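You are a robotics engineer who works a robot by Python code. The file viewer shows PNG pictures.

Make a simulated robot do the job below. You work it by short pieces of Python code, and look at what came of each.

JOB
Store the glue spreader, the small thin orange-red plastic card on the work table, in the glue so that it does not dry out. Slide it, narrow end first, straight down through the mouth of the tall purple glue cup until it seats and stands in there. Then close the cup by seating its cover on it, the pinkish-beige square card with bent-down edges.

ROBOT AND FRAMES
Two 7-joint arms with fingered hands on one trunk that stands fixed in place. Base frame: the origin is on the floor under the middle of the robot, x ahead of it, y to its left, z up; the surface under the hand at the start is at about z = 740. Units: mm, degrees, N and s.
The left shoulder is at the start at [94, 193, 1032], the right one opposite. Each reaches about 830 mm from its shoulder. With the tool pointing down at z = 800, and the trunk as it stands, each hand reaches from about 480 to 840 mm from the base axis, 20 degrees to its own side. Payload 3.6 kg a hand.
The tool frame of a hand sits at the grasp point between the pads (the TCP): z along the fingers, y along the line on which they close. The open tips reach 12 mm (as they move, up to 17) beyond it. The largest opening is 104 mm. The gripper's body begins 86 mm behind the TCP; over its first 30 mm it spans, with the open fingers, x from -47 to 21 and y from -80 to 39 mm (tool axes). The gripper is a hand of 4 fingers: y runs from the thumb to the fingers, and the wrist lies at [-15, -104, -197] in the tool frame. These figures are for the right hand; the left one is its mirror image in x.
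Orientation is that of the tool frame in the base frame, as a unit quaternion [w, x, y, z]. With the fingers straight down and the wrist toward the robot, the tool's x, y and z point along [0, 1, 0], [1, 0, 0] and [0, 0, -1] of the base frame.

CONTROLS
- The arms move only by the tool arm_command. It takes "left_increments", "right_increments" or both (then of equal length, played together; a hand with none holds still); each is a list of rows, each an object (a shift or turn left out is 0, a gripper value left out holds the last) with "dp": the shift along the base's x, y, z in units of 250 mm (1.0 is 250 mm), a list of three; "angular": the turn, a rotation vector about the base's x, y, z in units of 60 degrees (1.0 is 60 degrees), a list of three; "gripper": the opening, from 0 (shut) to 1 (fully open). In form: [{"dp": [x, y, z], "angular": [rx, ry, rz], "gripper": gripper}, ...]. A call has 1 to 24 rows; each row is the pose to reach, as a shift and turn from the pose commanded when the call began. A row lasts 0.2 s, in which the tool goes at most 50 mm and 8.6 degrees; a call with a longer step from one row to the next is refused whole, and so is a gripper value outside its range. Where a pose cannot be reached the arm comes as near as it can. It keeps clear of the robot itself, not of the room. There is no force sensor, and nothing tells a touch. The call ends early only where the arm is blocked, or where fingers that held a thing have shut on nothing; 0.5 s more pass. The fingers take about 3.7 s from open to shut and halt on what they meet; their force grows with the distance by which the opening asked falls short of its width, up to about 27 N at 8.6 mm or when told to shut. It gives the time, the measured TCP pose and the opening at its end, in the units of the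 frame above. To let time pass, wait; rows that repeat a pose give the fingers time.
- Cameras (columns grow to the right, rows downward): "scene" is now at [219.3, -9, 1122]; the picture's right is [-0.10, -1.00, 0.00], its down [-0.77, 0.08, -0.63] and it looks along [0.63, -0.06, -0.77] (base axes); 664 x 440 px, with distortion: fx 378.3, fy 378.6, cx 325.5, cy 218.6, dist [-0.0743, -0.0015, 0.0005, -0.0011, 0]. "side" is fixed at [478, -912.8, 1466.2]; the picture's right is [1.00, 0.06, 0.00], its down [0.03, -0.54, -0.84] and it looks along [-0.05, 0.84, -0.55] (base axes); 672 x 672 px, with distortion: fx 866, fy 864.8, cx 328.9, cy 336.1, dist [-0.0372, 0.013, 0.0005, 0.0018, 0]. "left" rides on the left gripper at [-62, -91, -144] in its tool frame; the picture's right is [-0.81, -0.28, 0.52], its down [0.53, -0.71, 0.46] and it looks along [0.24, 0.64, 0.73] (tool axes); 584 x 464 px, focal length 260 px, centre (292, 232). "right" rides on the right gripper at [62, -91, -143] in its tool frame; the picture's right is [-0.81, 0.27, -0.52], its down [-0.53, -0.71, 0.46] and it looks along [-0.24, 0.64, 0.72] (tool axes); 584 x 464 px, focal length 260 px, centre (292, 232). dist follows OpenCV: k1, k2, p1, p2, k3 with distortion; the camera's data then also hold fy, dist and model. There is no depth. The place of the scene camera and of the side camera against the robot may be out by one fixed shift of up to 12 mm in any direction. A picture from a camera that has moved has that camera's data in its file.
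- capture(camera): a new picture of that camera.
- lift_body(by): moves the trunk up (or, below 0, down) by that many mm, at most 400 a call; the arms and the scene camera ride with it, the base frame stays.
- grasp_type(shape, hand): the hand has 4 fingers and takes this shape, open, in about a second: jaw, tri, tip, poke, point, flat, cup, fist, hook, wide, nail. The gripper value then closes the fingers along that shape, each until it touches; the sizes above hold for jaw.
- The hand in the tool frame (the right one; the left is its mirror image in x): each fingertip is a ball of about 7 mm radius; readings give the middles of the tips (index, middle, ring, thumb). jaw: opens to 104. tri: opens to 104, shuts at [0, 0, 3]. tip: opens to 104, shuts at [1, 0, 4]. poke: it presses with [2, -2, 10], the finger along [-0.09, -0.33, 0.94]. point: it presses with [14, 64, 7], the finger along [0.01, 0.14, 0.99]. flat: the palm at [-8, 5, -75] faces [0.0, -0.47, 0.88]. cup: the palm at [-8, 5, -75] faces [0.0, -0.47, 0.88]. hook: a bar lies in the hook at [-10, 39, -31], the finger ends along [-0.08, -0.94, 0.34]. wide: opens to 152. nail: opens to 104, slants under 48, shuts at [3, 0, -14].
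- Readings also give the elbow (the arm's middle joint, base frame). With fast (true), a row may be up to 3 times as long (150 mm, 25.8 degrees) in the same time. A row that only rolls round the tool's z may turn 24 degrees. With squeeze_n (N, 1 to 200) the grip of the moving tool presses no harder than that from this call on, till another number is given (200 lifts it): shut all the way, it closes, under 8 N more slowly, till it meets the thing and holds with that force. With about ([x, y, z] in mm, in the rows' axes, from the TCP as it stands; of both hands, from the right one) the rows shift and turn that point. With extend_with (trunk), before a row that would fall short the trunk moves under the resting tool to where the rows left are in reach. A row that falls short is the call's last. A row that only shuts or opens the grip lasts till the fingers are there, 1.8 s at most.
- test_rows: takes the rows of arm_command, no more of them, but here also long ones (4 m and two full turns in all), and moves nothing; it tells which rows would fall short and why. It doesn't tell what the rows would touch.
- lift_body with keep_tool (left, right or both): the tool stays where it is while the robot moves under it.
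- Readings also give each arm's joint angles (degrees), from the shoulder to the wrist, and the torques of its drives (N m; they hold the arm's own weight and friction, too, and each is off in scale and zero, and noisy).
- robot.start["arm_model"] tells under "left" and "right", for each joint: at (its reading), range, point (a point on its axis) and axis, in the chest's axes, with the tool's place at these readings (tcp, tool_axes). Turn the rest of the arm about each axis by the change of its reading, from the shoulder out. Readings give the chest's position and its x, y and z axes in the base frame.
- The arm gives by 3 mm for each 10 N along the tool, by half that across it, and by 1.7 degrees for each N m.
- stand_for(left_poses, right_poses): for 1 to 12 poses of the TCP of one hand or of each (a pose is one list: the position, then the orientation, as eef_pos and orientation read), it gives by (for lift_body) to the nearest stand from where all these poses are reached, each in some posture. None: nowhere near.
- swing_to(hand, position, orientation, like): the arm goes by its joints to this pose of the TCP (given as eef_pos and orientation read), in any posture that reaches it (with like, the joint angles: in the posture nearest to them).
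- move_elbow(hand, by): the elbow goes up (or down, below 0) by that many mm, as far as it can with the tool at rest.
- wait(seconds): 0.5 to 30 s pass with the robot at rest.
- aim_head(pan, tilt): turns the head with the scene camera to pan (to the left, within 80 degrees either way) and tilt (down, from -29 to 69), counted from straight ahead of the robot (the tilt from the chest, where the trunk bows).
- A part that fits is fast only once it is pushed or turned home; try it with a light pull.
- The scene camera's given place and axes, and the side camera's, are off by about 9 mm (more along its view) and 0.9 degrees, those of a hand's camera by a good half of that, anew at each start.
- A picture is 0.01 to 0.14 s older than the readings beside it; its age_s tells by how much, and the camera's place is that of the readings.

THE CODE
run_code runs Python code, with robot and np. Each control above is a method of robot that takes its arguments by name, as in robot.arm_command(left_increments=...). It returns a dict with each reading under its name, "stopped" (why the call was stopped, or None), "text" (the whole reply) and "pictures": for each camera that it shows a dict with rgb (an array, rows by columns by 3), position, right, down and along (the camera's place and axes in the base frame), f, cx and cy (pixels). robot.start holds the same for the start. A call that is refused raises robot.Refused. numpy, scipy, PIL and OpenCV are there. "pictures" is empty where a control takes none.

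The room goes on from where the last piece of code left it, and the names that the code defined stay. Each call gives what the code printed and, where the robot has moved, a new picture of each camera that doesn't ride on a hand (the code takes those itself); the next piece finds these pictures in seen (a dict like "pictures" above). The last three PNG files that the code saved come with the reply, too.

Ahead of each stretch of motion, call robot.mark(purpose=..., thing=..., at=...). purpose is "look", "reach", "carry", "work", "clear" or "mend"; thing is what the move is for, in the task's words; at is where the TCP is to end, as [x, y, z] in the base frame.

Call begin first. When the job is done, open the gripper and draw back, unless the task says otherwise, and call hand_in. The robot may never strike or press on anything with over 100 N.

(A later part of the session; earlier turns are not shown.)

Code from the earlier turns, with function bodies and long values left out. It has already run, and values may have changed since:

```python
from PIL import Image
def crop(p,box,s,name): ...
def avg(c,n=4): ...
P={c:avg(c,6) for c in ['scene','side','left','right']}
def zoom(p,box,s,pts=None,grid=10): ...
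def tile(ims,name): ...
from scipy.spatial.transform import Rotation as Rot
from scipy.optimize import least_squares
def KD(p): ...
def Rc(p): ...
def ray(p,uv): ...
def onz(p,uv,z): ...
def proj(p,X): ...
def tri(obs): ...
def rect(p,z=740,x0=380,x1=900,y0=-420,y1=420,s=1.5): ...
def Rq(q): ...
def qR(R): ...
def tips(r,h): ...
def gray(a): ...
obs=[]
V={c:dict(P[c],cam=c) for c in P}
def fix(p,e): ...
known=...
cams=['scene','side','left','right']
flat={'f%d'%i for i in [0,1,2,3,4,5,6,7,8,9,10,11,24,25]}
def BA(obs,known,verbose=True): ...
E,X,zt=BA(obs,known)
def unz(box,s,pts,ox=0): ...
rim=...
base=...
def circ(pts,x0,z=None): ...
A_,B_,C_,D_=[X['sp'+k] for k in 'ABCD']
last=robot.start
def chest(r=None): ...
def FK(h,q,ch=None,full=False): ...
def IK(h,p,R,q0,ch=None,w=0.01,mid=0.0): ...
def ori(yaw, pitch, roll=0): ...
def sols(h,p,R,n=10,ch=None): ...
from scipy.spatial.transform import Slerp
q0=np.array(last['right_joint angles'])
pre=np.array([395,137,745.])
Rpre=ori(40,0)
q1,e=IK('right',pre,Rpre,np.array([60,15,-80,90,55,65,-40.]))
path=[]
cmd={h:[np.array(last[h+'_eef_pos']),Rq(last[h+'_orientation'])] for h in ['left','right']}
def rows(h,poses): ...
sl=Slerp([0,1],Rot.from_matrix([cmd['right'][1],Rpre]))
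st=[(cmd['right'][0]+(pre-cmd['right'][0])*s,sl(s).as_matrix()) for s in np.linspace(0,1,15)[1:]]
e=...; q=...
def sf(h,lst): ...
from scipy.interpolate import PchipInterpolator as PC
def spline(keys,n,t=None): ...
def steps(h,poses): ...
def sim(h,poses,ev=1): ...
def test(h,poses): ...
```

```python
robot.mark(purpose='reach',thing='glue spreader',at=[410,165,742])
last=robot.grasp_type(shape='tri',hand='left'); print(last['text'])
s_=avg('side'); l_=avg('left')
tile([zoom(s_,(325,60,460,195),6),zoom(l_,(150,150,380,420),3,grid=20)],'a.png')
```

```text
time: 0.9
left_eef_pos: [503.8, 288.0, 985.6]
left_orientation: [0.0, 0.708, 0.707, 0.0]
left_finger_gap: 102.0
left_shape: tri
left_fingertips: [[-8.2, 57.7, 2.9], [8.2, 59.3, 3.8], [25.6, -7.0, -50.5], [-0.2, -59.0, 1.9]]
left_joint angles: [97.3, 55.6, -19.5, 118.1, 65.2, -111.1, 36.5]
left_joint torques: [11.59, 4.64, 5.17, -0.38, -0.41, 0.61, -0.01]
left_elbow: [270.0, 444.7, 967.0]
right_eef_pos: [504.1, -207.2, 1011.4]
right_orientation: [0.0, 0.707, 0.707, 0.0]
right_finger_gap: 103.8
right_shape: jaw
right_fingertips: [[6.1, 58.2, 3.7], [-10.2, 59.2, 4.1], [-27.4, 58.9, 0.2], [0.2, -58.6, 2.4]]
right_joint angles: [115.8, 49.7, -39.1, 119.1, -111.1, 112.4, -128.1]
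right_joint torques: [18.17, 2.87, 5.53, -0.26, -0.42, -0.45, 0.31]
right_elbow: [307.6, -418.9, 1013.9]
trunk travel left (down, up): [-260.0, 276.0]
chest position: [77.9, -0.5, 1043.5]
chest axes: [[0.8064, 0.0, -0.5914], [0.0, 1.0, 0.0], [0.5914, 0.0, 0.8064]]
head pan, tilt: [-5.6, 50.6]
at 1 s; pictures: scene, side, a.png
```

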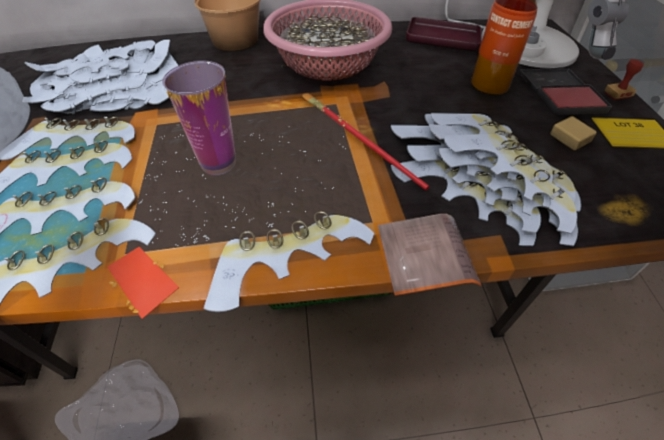

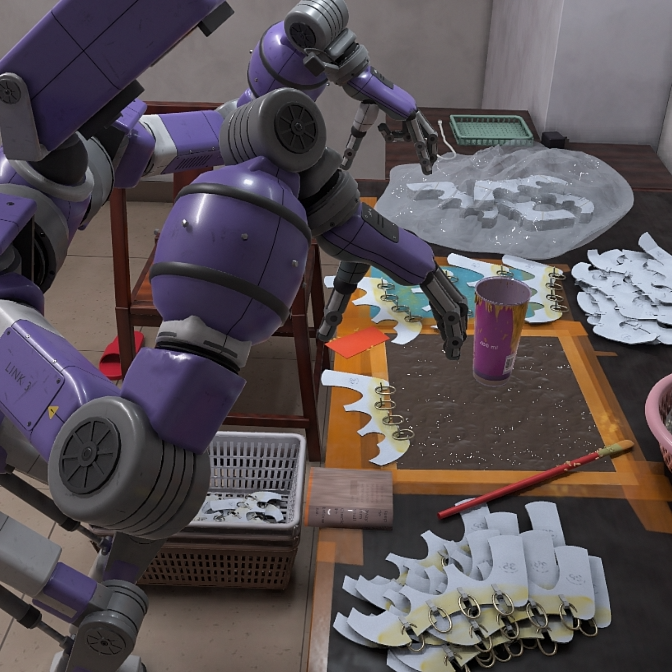

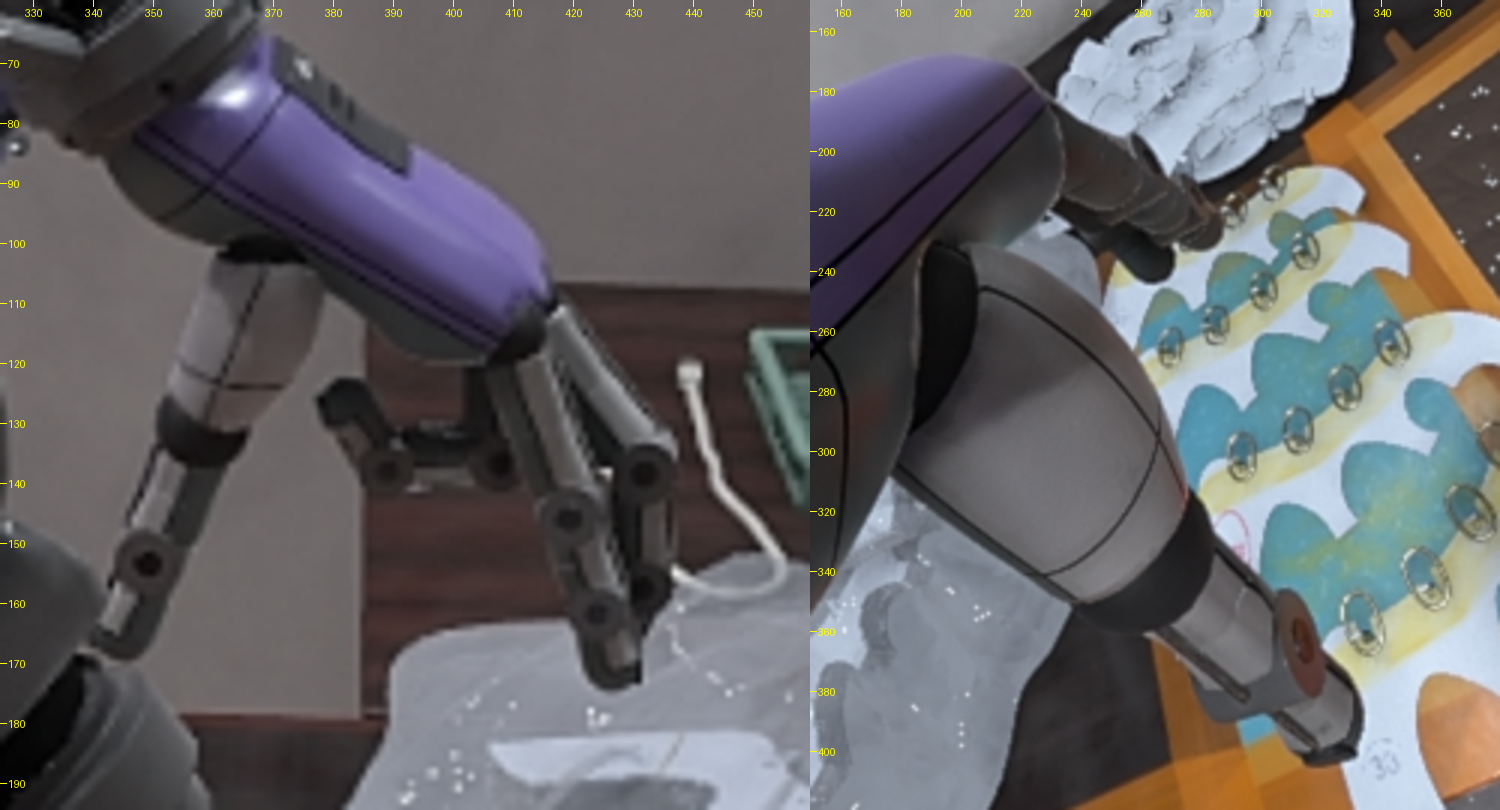

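```python
LOG=[]
def go(h,poses,**kw):
    global last
    r=robot.arm_command(**{h+'_increments':rows(h,poses)},**kw); last=r; LOG.append(r)
    if r['stopped'] is None: cmd[h]=[np.array(poses[-1][0],float),poses[-1][1]]
    else:
        print('STOPPED',r['text']); cmd[h]=[np.array(r[h+'_eef_pos']),Rq(r[h+'_orientation'])]
    show(h); return r
def ypr(R): return Rot.from_matrix(R@ori(0,0).T).as_euler('ZYX',degrees=True)
def show(h):
    r=last; print('t',r['time'],'pos',r[h+'_eef_pos'],'cmd',cmd[h][0],'rot err',np.degrees(Rot.from_matrix(Rq(r[h+'_orientation'])@cmd[h][1].T).as_rotvec()),'gap',r[h+'_finger_gap'],'\n tips',r[h+'_fingertips'],'\n',tips(r,h).round(1).tolist(),'\n q',r[h+'_joint angles'],'tau',r[h+'_joint torques'],'elb',r[h+'_elbow'],'chest',r['chest position'])
ps=spline([[503.9,287.9,985.6,0,90,0,102],[505,238,868,-20,45,0,62],[428,175,808,5,12,0,48],[402,150,745,36,0,0,46]],21,[0,.42,.74,1])
test('left',ps)
t=robot.test_rows(left_increments=rows('left',ps))['text']
if t.startswith('every'):
    robot.mark(purpose='reach',thing='glue spreader',at=[402,150,745])
    r=go('left',ps); print(r['pictures'].keys())
    P1={c:avg(c) for c in cams}; S1=last
    Image.fromarray(P1['left']['rgb']).resize((1168,928),Image.BICUBIC).save('l.png')
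```

```text
(np.float64(20.63061646129683), np.float64(7.270892010647943)) every row is in reach
left fingertips at the last pose, as now bent (base frame): [[410.0, 146.0, 802.0], [401.0, 160.0, 803.0], [347.0, 141.0, 737.0], [405.0, 151.0, 685.0]]
t 6.3 pos [401.3, 150.5, 744.9] cmd [402. 150. 745.] rot err [-0.18  0.    0.07] gap 46.9 
 tips [[-9.2, 30.4, 4.0], [8.4, 30.4, 3.5], [25.7, -7.1, -54.8], [-0.1, -30.5, 2.8]] 
 [[410.0, 145.5, 775.3], [399.2, 159.4, 775.3], [341.9, 139.0, 737.8], [403.6, 152.0, 714.4]] 
 q [16.0, 4.7, -32.8, 96.9, 42.2, 82.3, -67.8] tau [1.25, -2.02, -0.45, 4.81, -0.82, 0.39, 0.01] elb [12.1, 201.0, 730.8] chest [77.8, -0.4, 1043.9]
dict_keys([])
at 6 s; pictures: scene, side, l.png
```

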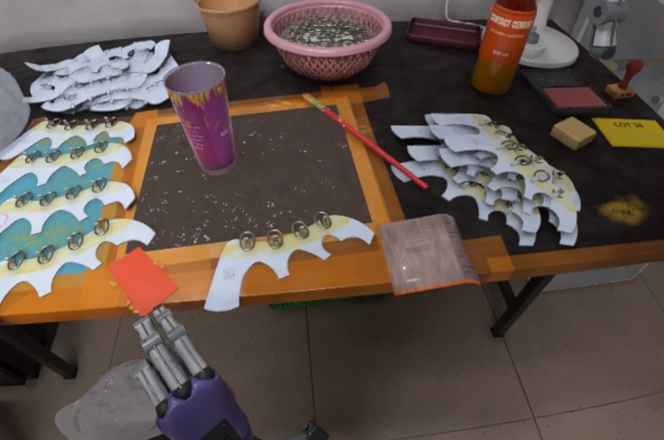

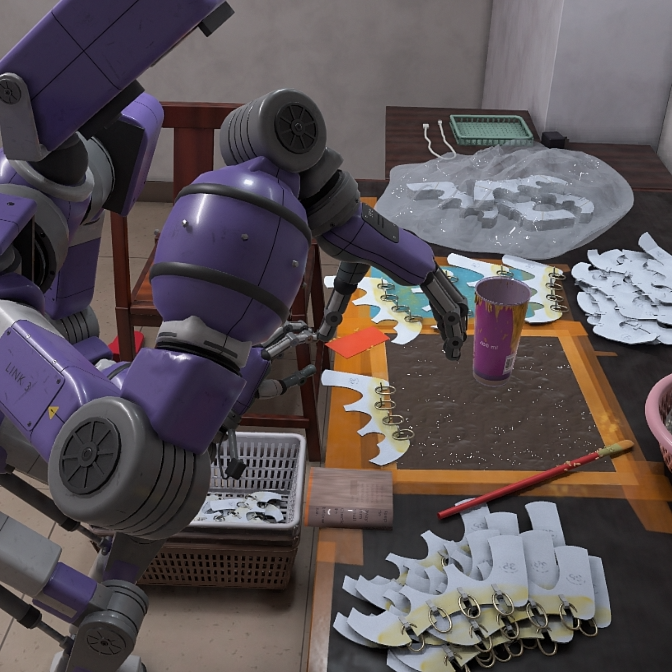

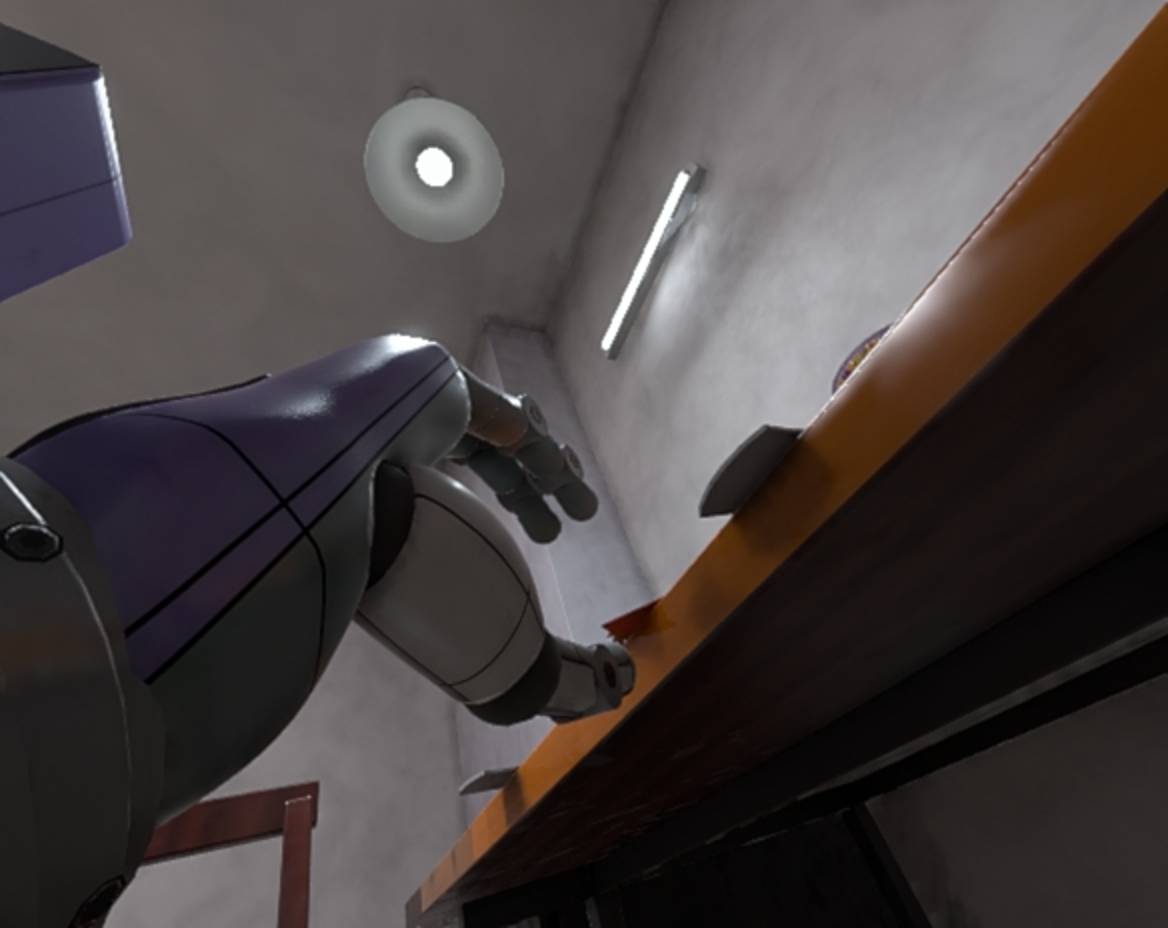

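```python
Q1={c:fix(P1[c],E[c]) for c in cams}
T1=tips(last,'left')[[0,1,3]]
edge=[[440.3,y,z] for y in range(40,300,20) for z in (zt,zt-20.7)]
pp=np.vstack([T1,[A_,B_,C_,D_],edge])
tile([zoom(Q1['scene'],(120,290,190,360),10,proj(Q1['scene'],pp)),zoom(Q1['side'],(265,312,340,402),9,proj(Q1['side'],pp))],'a.png')
zoom(Q1['left'],(240,220,390,380),7,proj(Q1['left'],pp)).save('b.png')
for c in ['scene','side','left']: print(c,proj(Q1[c],T1).tolist())
print(P1['scene']['position'],P1['scene']['along'])
```

```text
scene [[161.56144290897737, 310.5239148882321], [145.76291779001644, 321.69315527859595], [173.9160887414038, 341.0085968667449]]
side [[314.22664915319353, 336.4017733581909], [307.5761655605031, 330.98013296655637], [310.17143502904145, 367.88440703081693]]
left [[291.27057386584744, 247.369938930126], [272.432959813209, 258.7678058160601], [304.8663933370964, 328.7561104099942]]
[ 219.1   -8.9 1122.4] [ 0.63 -0.06 -0.77]
at 6 s; pictures: a.png, b.png
```

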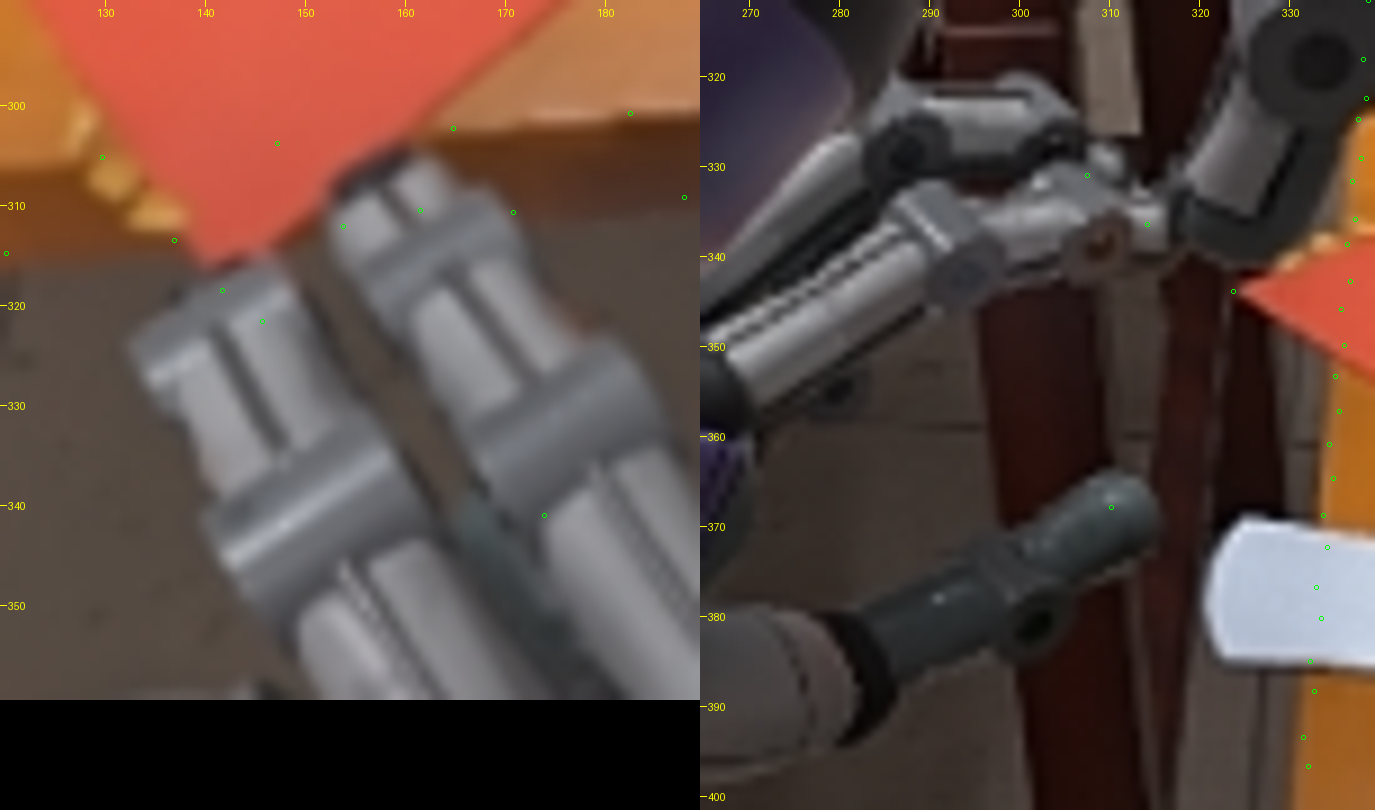

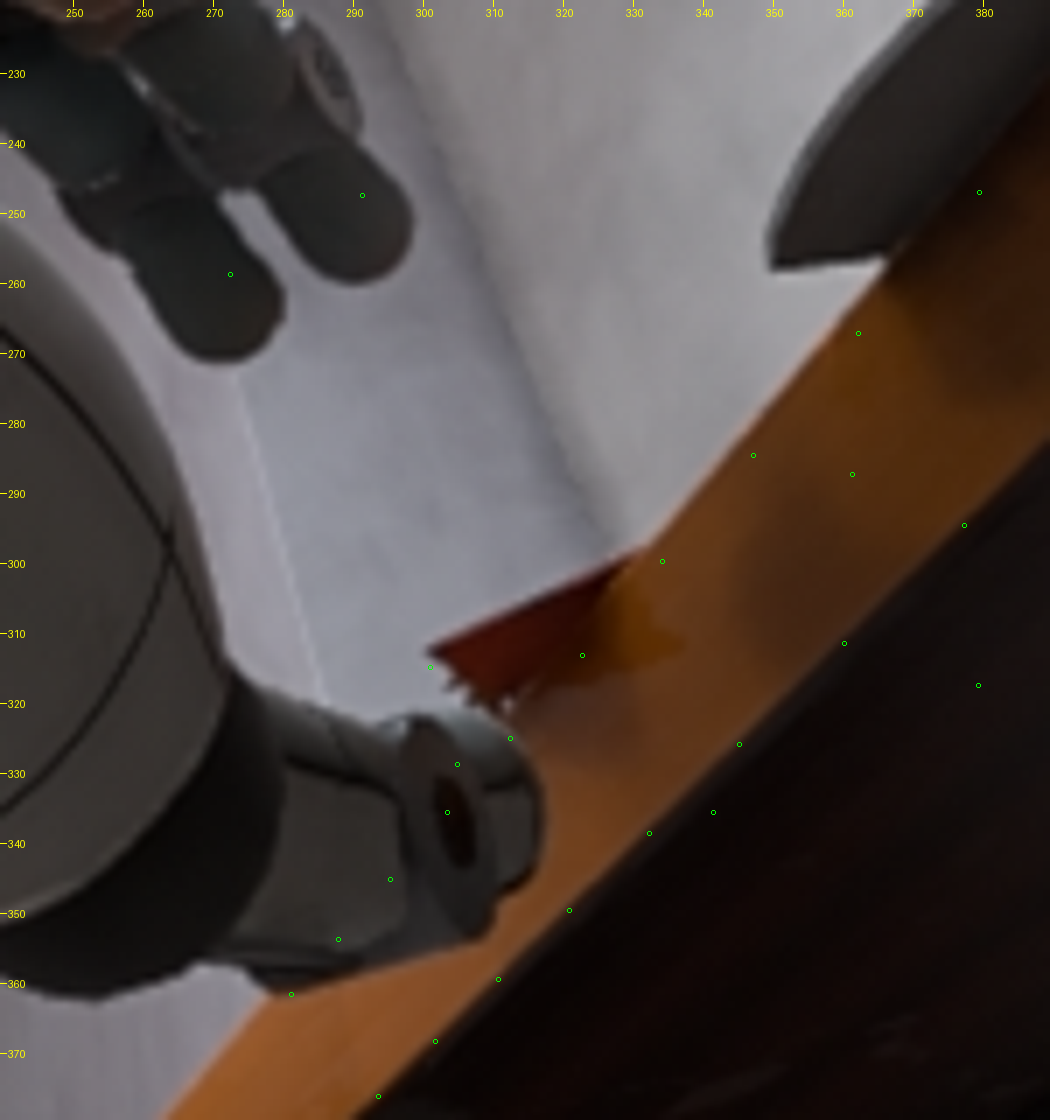

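```python
for c in ['scene','left']: V[c+'1']=dict(P1[c],cam=c)
obs.append(('spC','left1',np.array([300.2,312.3])))
known+= [('left1',T1[0],(289.8,251.2),.8),('left1',T1[1],(271.1,262.4),.8),('side',T1[2],(310.2,369),.6),('scene1',T1[0],(159.5,311),1.2),('scene1',T1[1],(143.3,323),1.5)]
edgeobs=[('scene',uv) for uv in unz((95,235),7,[(10,518),(200,503),(480,476),(690,457)])]+[('left',uv) for uv in unz((410,290),6,[(800,592),(1100,467),(1350,370),(1440,331)],700)]+[('right',uv) for uv in unz((55,280),5,[(790,317),(870,350),(1310,535)],780)]+[('left1',uv) for uv in unz((240,220),7,[(165,1115),(265,1000),(660,530),(760,412),(880,272)])]
def BA(verbose=True):
    names=sorted({o[0] for o in obs})
    X0=np.array([tri([(V[c],uv) for n,c,uv in obs if n==k])[0] for k in names])
    def res(x):
        E=x[:24].reshape(4,6); zt=x[24]; X=x[27:].reshape(-1,3)
        Q={k:fix(p,E[cams.index(p['cam'])]) for k,p in V.items()}
        r=[]
        for k in Q:
            oo=[o for o in obs if o[1]==k]
            if oo: r.append(((proj(Q[k],X[[names.index(o[0]) for o in oo]])-np.array([o[2] for o in oo]))/0.5).ravel())
        for i in range(4):
            s=(7,.6) if i<2 else (3,.35)
            r.append(E[i,:3]/s[0]); r.append(E[i,3:]/s[1])
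        r.append([(X[i,2]-zt)/1. for i,n in enumerate(names) if n in flat]); r.append([(zt-740)/4])
        for c,uv in edgeobs:
            o,d=ray(Q[c],uv); n=np.cross(d,[x[26]/1000,1,0]); r.append([(np.array([x[25],0,zt])-o)@n/np.linalg.norm(n)/1.0])
        for c,Xk,uv,s in known: r.append((proj(Q[c],Xk)[0]-uv)/s)
        return np.concatenate(r)
    s=least_squares(res,np.r_[np.concatenate([E[c] for c in cams]),740,440,0,X0.ravel()],loss='soft_l1',f_scale=2)
    E2=dict(zip(cams,s.x[:24].reshape(4,6))); X=dict(zip(names,s.x[27:].reshape(-1,3)))
    C=np.linalg.inv(s.jac.T@s.jac); sd=np.sqrt(np.diag(C))
    print('rms',np.sqrt(np.mean(s.fun**2)),'zt,edge',s.x[24:27],sd[24:27],'known res',s.fun[-2*len(known):]); 
    for c in cams: print(c,E2[c])
    for i,n in enumerate(names):
        if n[0]!='f': print(n,X[n],sd[27+3*i:30+3*i])
    return E2,X,s.x[24]
E,X,zt=BA()
Q={c:fix(P[c],E[c]) for c in P}
print(circ(rim,[670,115,38,870])); print(circ(base,[670,115,28,737]))
```

```text
rms 0.4952832374645879 zt,edge [740.27 440.34  -0.91] [0.63 0.63 2.67] known res [ 0.33  0.51  0.01 -0.3   0.32  1.12  0.07  0.51  0.   -0.27  0.05 -0.23 -0.07 -0.82  0.14  0.99  0.39  0.24]
scene [-4.31 -3.25  8.84  0.48 -0.28  0.56]
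side [ 3.3   1.34  7.37  0.07  0.63 -0.47]
left [ 0.2  -3.89 -1.33  0.2   0.21 -0.49]
right [ 3.6   1.98  0.42 -0.35  0.18 -0.27]
cvFL [522.63 -98.7  742.25] [0.77 1.18 0.99]
cvNL [422.24 -98.1  741.77] [0.72 1.16 1.01]
cvNR [ 422.03 -199.33  741.99] [0.85 1.38 1.01]
spA [521.22 202.04 742.61] [0.64 0.75 1.  ]
spB [494.39 235.82 742.72] [0.61 0.76 1.03]
spC [422.06 179.15 741.46] [0.48 0.61 0.54]
spD [457.86 143.34 741.51] [0.56 0.68 0.89]
(array([665.82, 114.04,  38.79, 883.17]), np.float64(0.9662904383264337))
(array([664.9 , 113.87,  25.4 , 741.81]), np.float64(0.48169668226929824))
at 6 s; pictures: none, as the robot has not moved
```

```python
Q1={c:fix(P1[c],E[c]) for c in cams}
Rl=Rq(last['left_orientation']); pl=np.array(last['left_eef_pos'])
print('ring knuckle',[(onz(Q1['scene'],uv,772)-pl)@Rl for uv in [(134,371),(146,363)]])
ps=spline([[402,150,745,36,0,0],[420,160,731,38,0,0],[458,179,728,40,0,0],[464.5,182,722,40,0,0],[464.5,182,716.8,40,0,0]],10,[0,.2,.55,.75,1])
test('left',ps)
robot.mark(purpose='reach',thing='glue spreader',at=[464.5,182,716.8])
r=go('left',ps)
P2={c:fix(avg(c),E[c]) for c in ['scene','side','left']}
T1=tips(last,'left')[[0,1,3]]
tile([zoom(P2['scene'],(90,230,220,380),5,proj(P2['scene'],T1)),zoom(P2['side'],(295,312,405,412),7,proj(P2['side'],T1))],'a.png')
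zoom(P2['left'],(200,150,420,380),4,proj(P2['left'],T1),20).save('b.png')
```

```text
ring knuckle [array([ 36.96,  27.13, -32.03]), array([ 24.91,  27.1 , -32.51])]
(np.float64(14.270540313995145), np.float64(1.1025203609949399)) every row is in reach
left fingertips at the last pose, as now bent (base frame): [[474.0, 178.0, 746.0], [463.0, 192.0, 746.0], [407.0, 166.0, 709.0], [468.0, 184.0, 685.0]]
t 8.7 pos [465.4, 182.2, 717.6] cmd [464.5 182.  716.8] rot err [ 0.25  0.15 -0.3 ] gap 47.3 
 tips [[-9.4, 30.7, 4.2], [8.6, 30.0, 4.1], [25.7, -7.1, -54.8], [-0.1, -30.5, 2.8]] 
 [[474.7, 177.5, 748.3], [463.1, 191.3, 747.6], [406.8, 167.0, 710.6], [467.5, 184.0, 687.1]] 
 q [28.9, 6.7, -32.9, 83.8, 51.5, 86.3, -67.0] tau [4.07, -1.37, 0.13, 4.13, -0.45, 0.24, 0.0] elb [77.9, 215.3, 720.9] chest [77.8, -0.5, 1043.5]
at 9 s; pictures: scene, side, a.png, b.png
```

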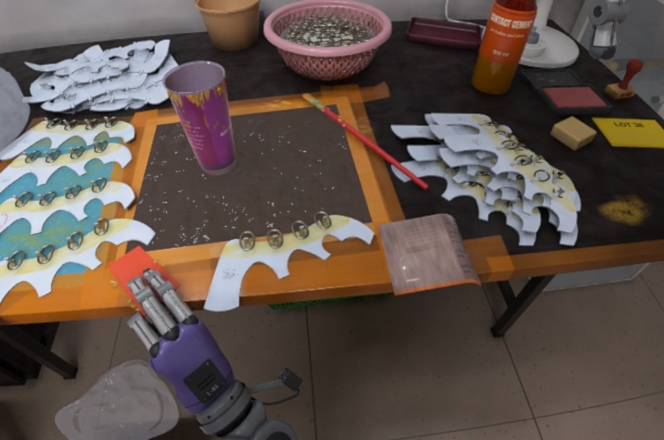

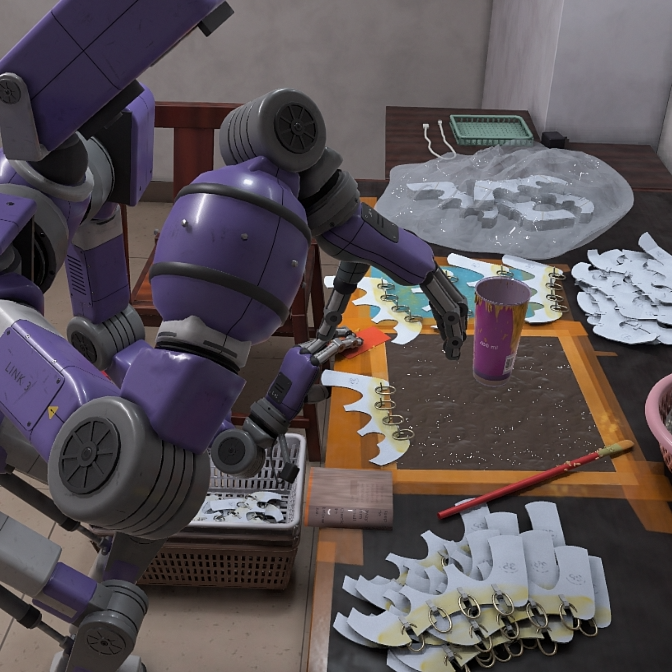

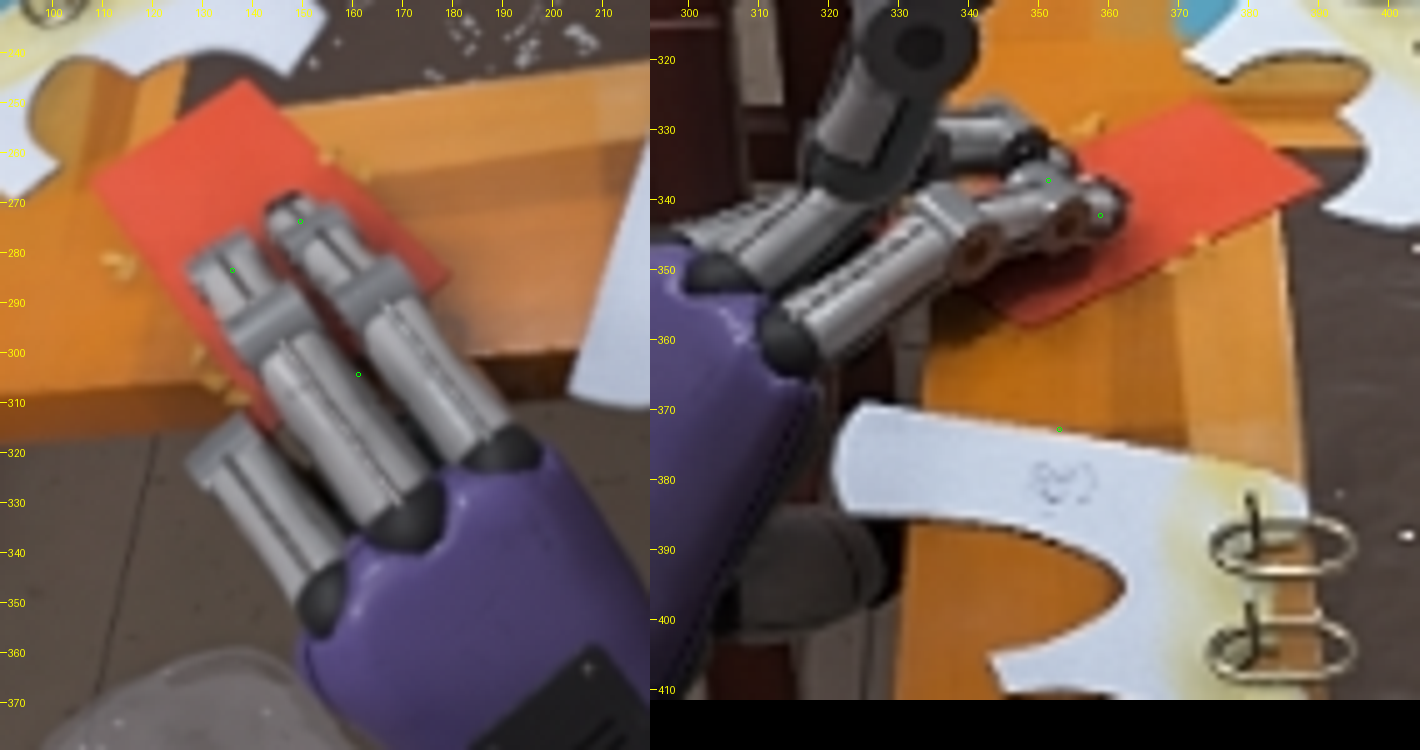

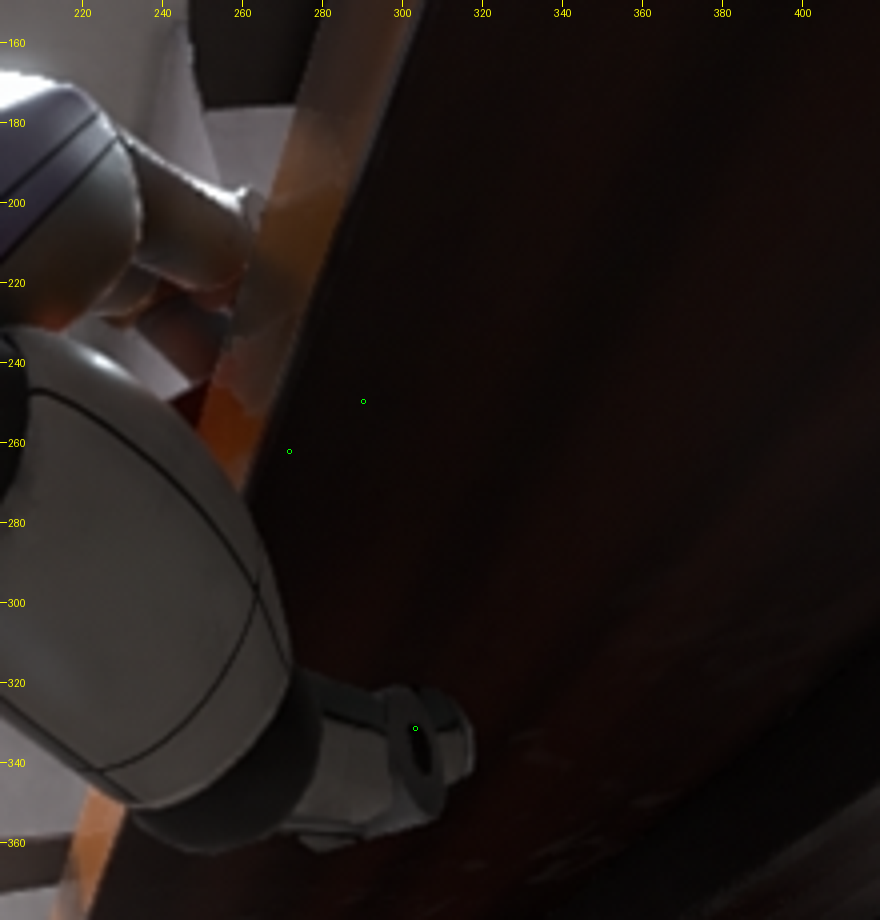

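```python
ps=spline([[464.5,182,716.8,40,0,0],[464,182,715.8,40,0,0],[443.5,182,715.8,40,0,0]],7,[0,.15,1])
robot.mark(purpose='work',thing='glue spreader',at=[443.5,182,715.8])
r=go('left',ps)
def snap(cs=('scene','side','left')): return {c:fix(avg(c),E[c]) for c in cs}
P2=snap()
T1=tips(last,'left')[[0,1,3]]
tile([zoom(P2['scene'],(90,240,210,370),6,proj(P2['scene'],T1)),zoom(P2['side'],(295,312,405,412),7,proj(P2['side'],T1))],'a.png')
zoom(P2['left'],(200,150,420,380),4,proj(P2['left'],T1),20).save('b.png')
```

```text
t 10.6 pos [446.2, 181.6, 716.7] cmd [443.5 182.  715.8] rot err [ 0.18  0.   -0.3 ] gap 46.2 
 tips [[-9.0, 29.6, 3.5], [8.1, 30.1, 4.1], [25.7, -7.1, -54.8], [-0.1, -30.5, 2.8]] 
 [[454.6, 176.8, 746.3], [444.2, 190.4, 746.8], [387.6, 166.4, 709.6], [448.4, 183.4, 686.2]] 
 q [25.8, 7.4, -33.3, 86.3, 50.3, 87.3, -67.2] tau [2.49, -0.55, -0.43, 3.28, -0.1, 0.24, -0.03] elb [60.6, 218.1, 720.9] chest [77.8, -0.6, 1043.5]
at 11 s; pictures: scene, side, a.png, b.png
```

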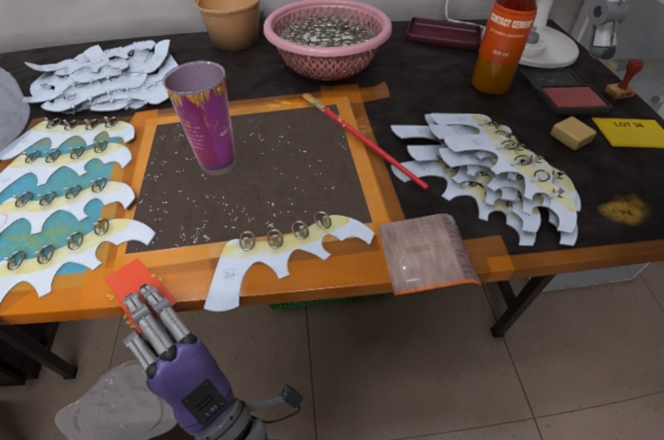

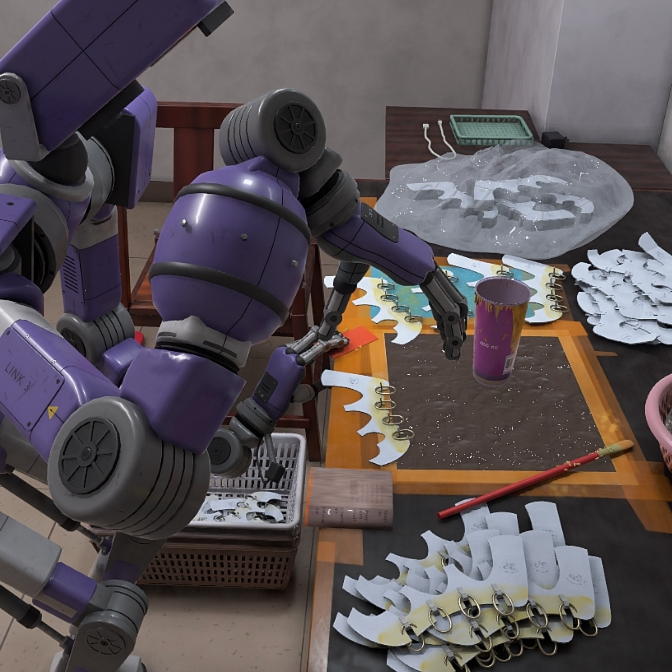

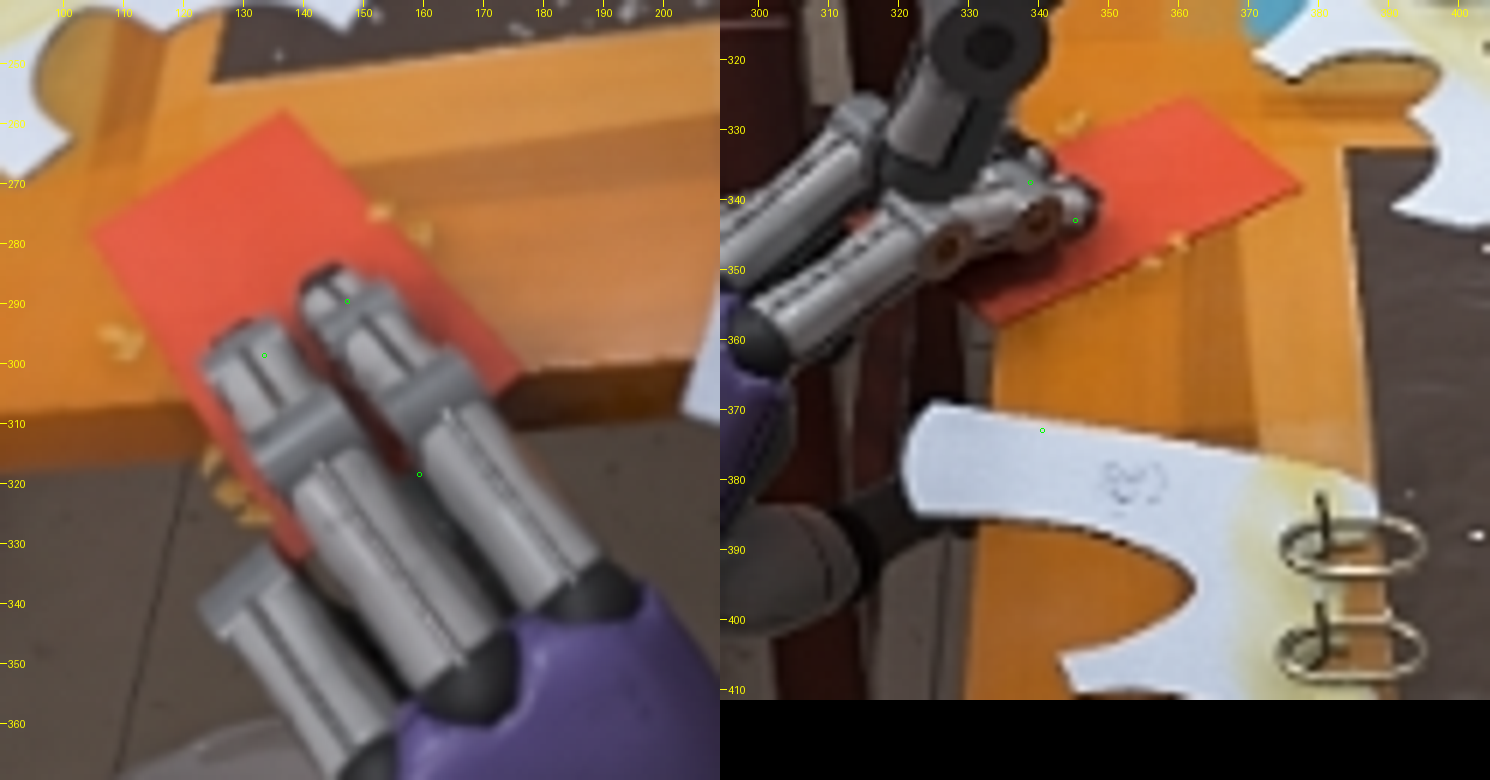

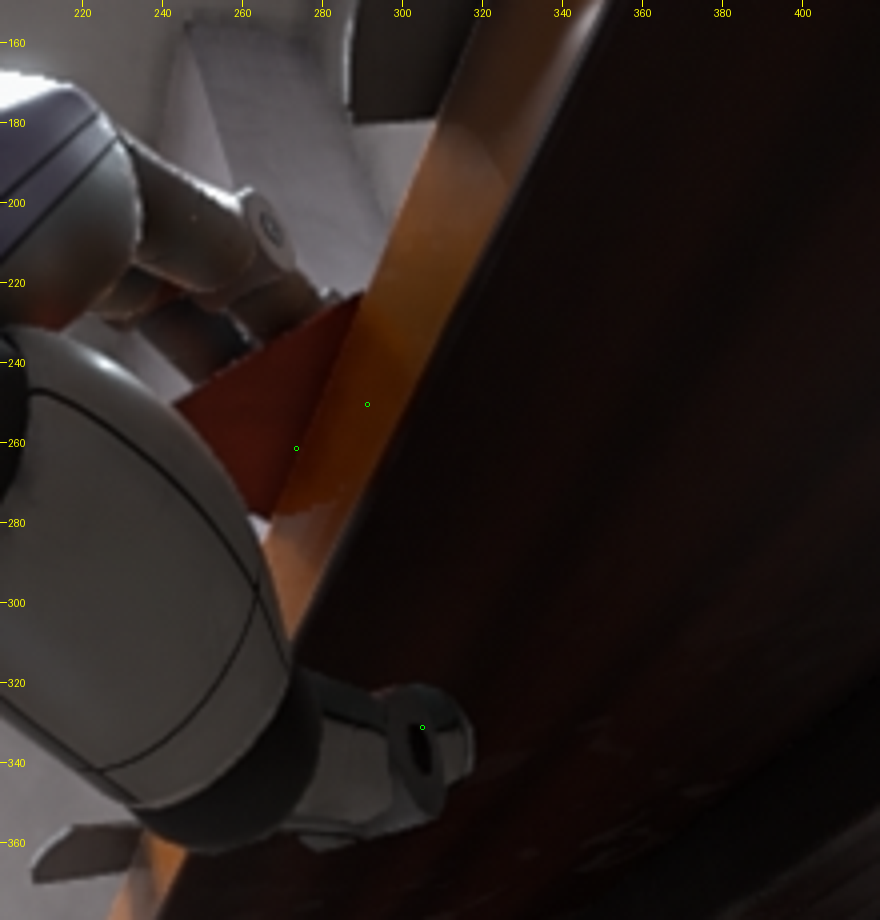

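```python
a,b,d=[onz(P2['scene'],uv,z) for uv,z in zip(unz((90,240),6,[(284,108),(86,236),(526,372)]),(742.3,742.3,741.5))]
a2,b2,d2=[onz(P2['side'],uv,z) for uv,z in zip(unz((295,312),7,[(1305,186),(1189,94),(1000,329)],720),(742.3,742.3,741.5))]
print(a,b,d,a2,b2,d2)
def rigid(src,dst):
    src=np.array(src);dst=np.array(dst); R,_=Rot.align_vectors(dst-dst.mean(0),src-src.mean(0)); R=R.as_matrix(); return R,dst.mean(0)-R@src.mean(0)
SP=np.array([X['sp'+k] for k in 'ABCD'])
R_,t_=rigid(SP[[0,1,3]],[(a+a2)/2,(b+b2)/2,(d+d2)/2]); SP2=SP@R_.T+t_
M=SP2[2:].mean(0); N=SP2[:2].mean(0); yaw=np.degrees(np.arctan2(*(N-M)[[1,0]])); u=np.array([np.cos(np.radians(yaw)),np.sin(np.radians(yaw)),0])
g=M+u*(9-3.3); print(SP2,M,yaw,g,'thumb x',(M+u*9)[0])
```

```text
[503.89 200.87 742.3 ] [476.87 234.81 742.3 ] [439.29 142.39 741.5 ] [503.66 200.42 742.3 ] [477.58 236.11 742.3 ] [440.2  141.68 741.5 ]
[[503.7  200.81 742.3 ]
 [477.11 234.78 742.3 ]
 [404.38 178.61 741.34]
 [439.93 142.55 741.5 ]] [422.15 160.58 741.42] 39.972956775213554 [426.52 164.24 741.42] thumb x 429.050473865158
at 11 s; pictures: none, as the robot has not moved
```

```python
g=M+u*(8.5-3.3)
ps=[([444,181.5,719],ori(40,0),46),([441,178.5,722.5],ori(40,0),46),([434,171,725],ori(40,0),46),([427,164.8,727],ori(40,0),46),([g[0],g[1],730],ori(40,0),42),([g[0],g[1],733],ori(40,0),36),([g[0],g[1],736],ori(40,0),30),([g[0],g[1],739],ori(40,0),24),([g[0],g[1],741],ori(40,0),18),([g[0],g[1],741.2],ori(40,0),14)]
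robot.mark(purpose='reach',thing='glue spreader',at=[float(g[0]),float(g[1]),741.2])
r=go('left',ps)
P2=snap()
T1=tips(last,'left')[[0,1,3]]; pp=np.vstack([T1,SP2])
tile([zoom(P2['scene'],(90,240,210,370),6,proj(P2['scene'],pp)),zoom(P2['side'],(285,312,395,412),7,proj(P2['side'],pp))],'a.png')
zoom(P2['left'],(220,200,400,380),5,proj(P2['left'],pp),20).save('b.png')
```

```text
t 13.8 pos [425.9, 163.2, 740.3] cmd [426.14 163.92 741.2 ] rot err [ 0.07  0.15 -0.38] gap 13.4 
 tips [[-8.1, 10.7, 2.5], [8.2, 12.1, 2.6], [25.4, -7.5, -57.0], [-1.4, -8.1, 1.3]] 
 [[433.0, 158.5, 751.0], [422.7, 171.2, 752.4], [365.8, 146.4, 732.9], [427.8, 163.0, 732.2]] 
 q [22.8, 7.1, -35.5, 93.2, 48.8, 86.3, -72.5] tau [3.1, -1.52, -0.14, 5.29, -0.76, 0.33, 0.02] elb [41.5, 217.6, 725.9] chest [77.9, -0.5, 1043.6]
at 14 s; pictures: scene, side, a.png, b.png
```

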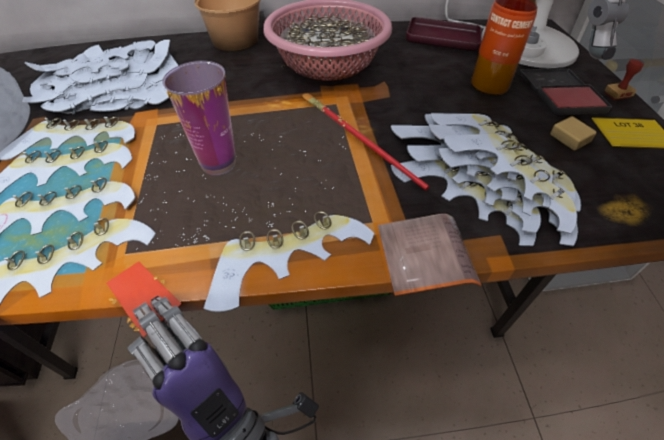

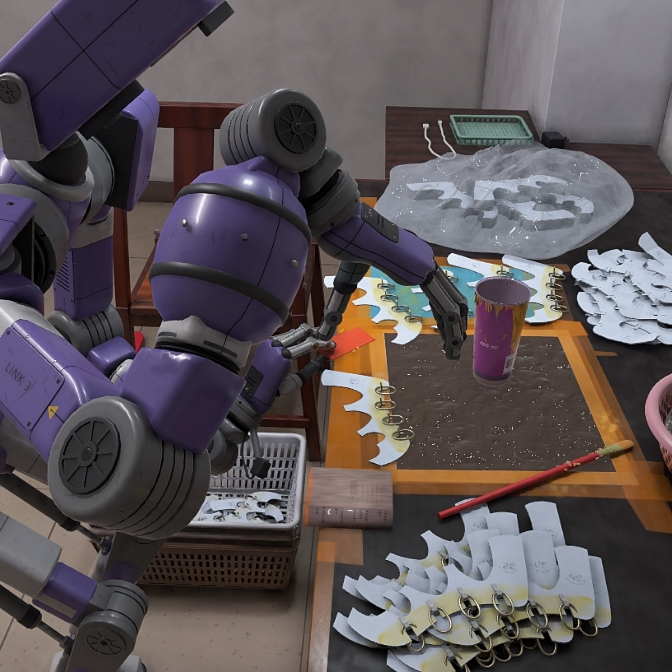

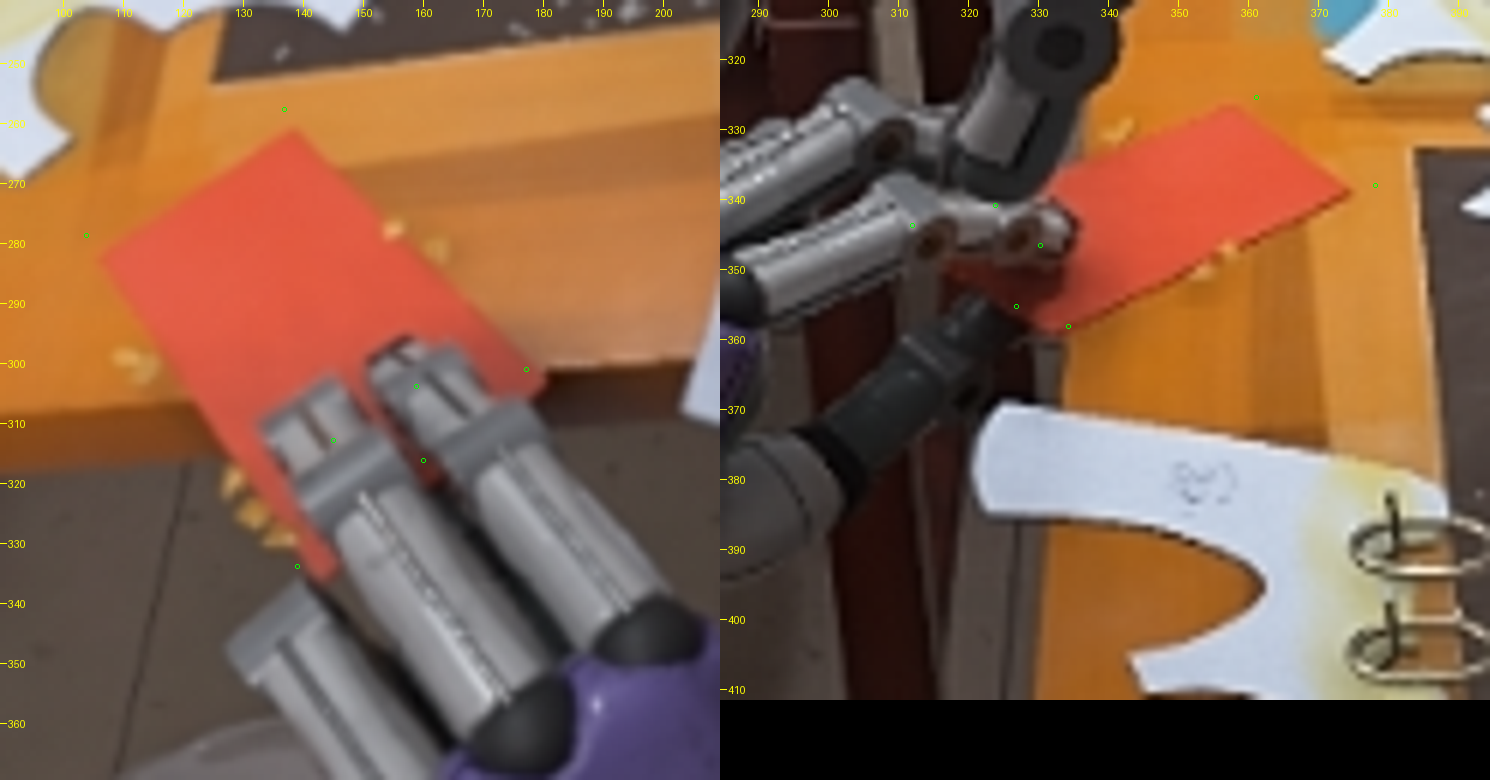

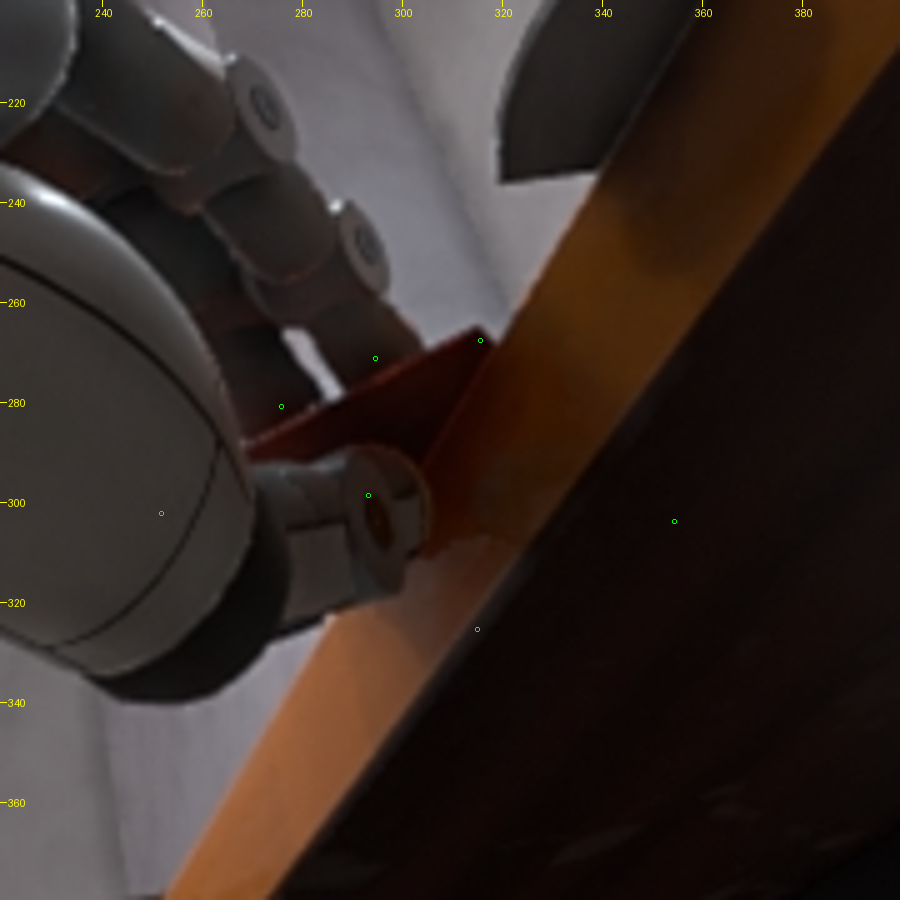

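```python
a,b,d=[onz(P2['scene'],uv,z) for uv,z in zip(unz((90,240),6,[(294,126),(98,258),(548,382)]),(742.3,742.3,741.5))]
a2,b2,d2=[onz(P2['side'],uv,z) for uv,z in zip(unz((285,312),7,[(1353,191),(1237,101),(1052,340)],720),(742.3,742.3,741.5))]
print(a,b,d,a2,b2,d2,onz(P2['left'],(315.3,264.3),741))
R_,t_=rigid(SP[[0,1,3]],[(a+a2)/2,(b+b2)/2,(d+d2)/2]); SP2=SP@R_.T+t_
M=SP2[2:].mean(0); N=SP2[:2].mean(0); yaw=np.degrees(np.arctan2(*(N-M)[[1,0]])); u=np.array([np.cos(np.radians(yaw)),np.sin(np.radians(yaw)),0])
g=M+u*(9.5-2); print(SP2,M,yaw,g,(T1-M)@u)
if np.linalg.norm(g[:2]-cmd['left'][0][:2])<6:
    g[2]=740.6
    robot.mark(purpose='reach',thing='glue spreader',at=g.tolist())
    r=go('left',[(g,ori(yaw,0),14),(g,ori(yaw,0),0)],squeeze_n=12)
    P2=snap()
    T1=tips(last,'left')[[0,1,3]]; pp=np.vstack([T1,SP2])
    tile([zoom(P2['scene'],(90,240,210,370),6,proj(P2['scene'],pp)),zoom(P2['side'],(285,312,395,412),7,proj(P2['side'],pp))],'a.png')
    zoom(P2['left'],(220,200,400,380),5,proj(P2['left'],pp),20).save('b.png')
```

```text
[499.27 197.94 742.3 ] [471.63 231.13 742.3 ] [436.89 138.06 741.5 ] [498.9  198.06 742.3 ] [472.77 232.82 742.3 ] [436.65 137.33 741.5 ] [437.76 138.21 741.  ]
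[[499.27 198.04 742.3 ]
 [471.87 231.36 742.29]
 [400.5  173.47 741.34]
 [436.91 138.27 741.5 ]] [418.71 155.87 741.42] 41.3416952023755 [424.34 160.83 741.42] [12.51 13.1  11.49]
t 15.2 pos [425.6, 160.1, 739.7] cmd [424.34 160.83 740.6 ] rot err [0.14 0.11 0.06] gap 0.1 
 tips [[-8.5, 7.7, 4.2], [9.0, 5.5, 4.3], [24.8, -6.8, -56.2], [-0.7, -5.6, 2.7]] 
 [[434.4, 156.5, 747.4], [422.9, 169.7, 745.2], [367.0, 141.6, 733.0], [428.1, 161.4, 734.1]] 
 q [23.1, 5.6, -35.4, 92.1, 48.2, 87.4, -73.3] tau [2.53, -1.57, -0.16, 4.99, -0.66, 0.21, 0.02] elb [46.9, 204.2, 722.2] chest [77.8, -0.5, 1043.6]
at 15 s; pictures: scene, side, a.png, b.png
```

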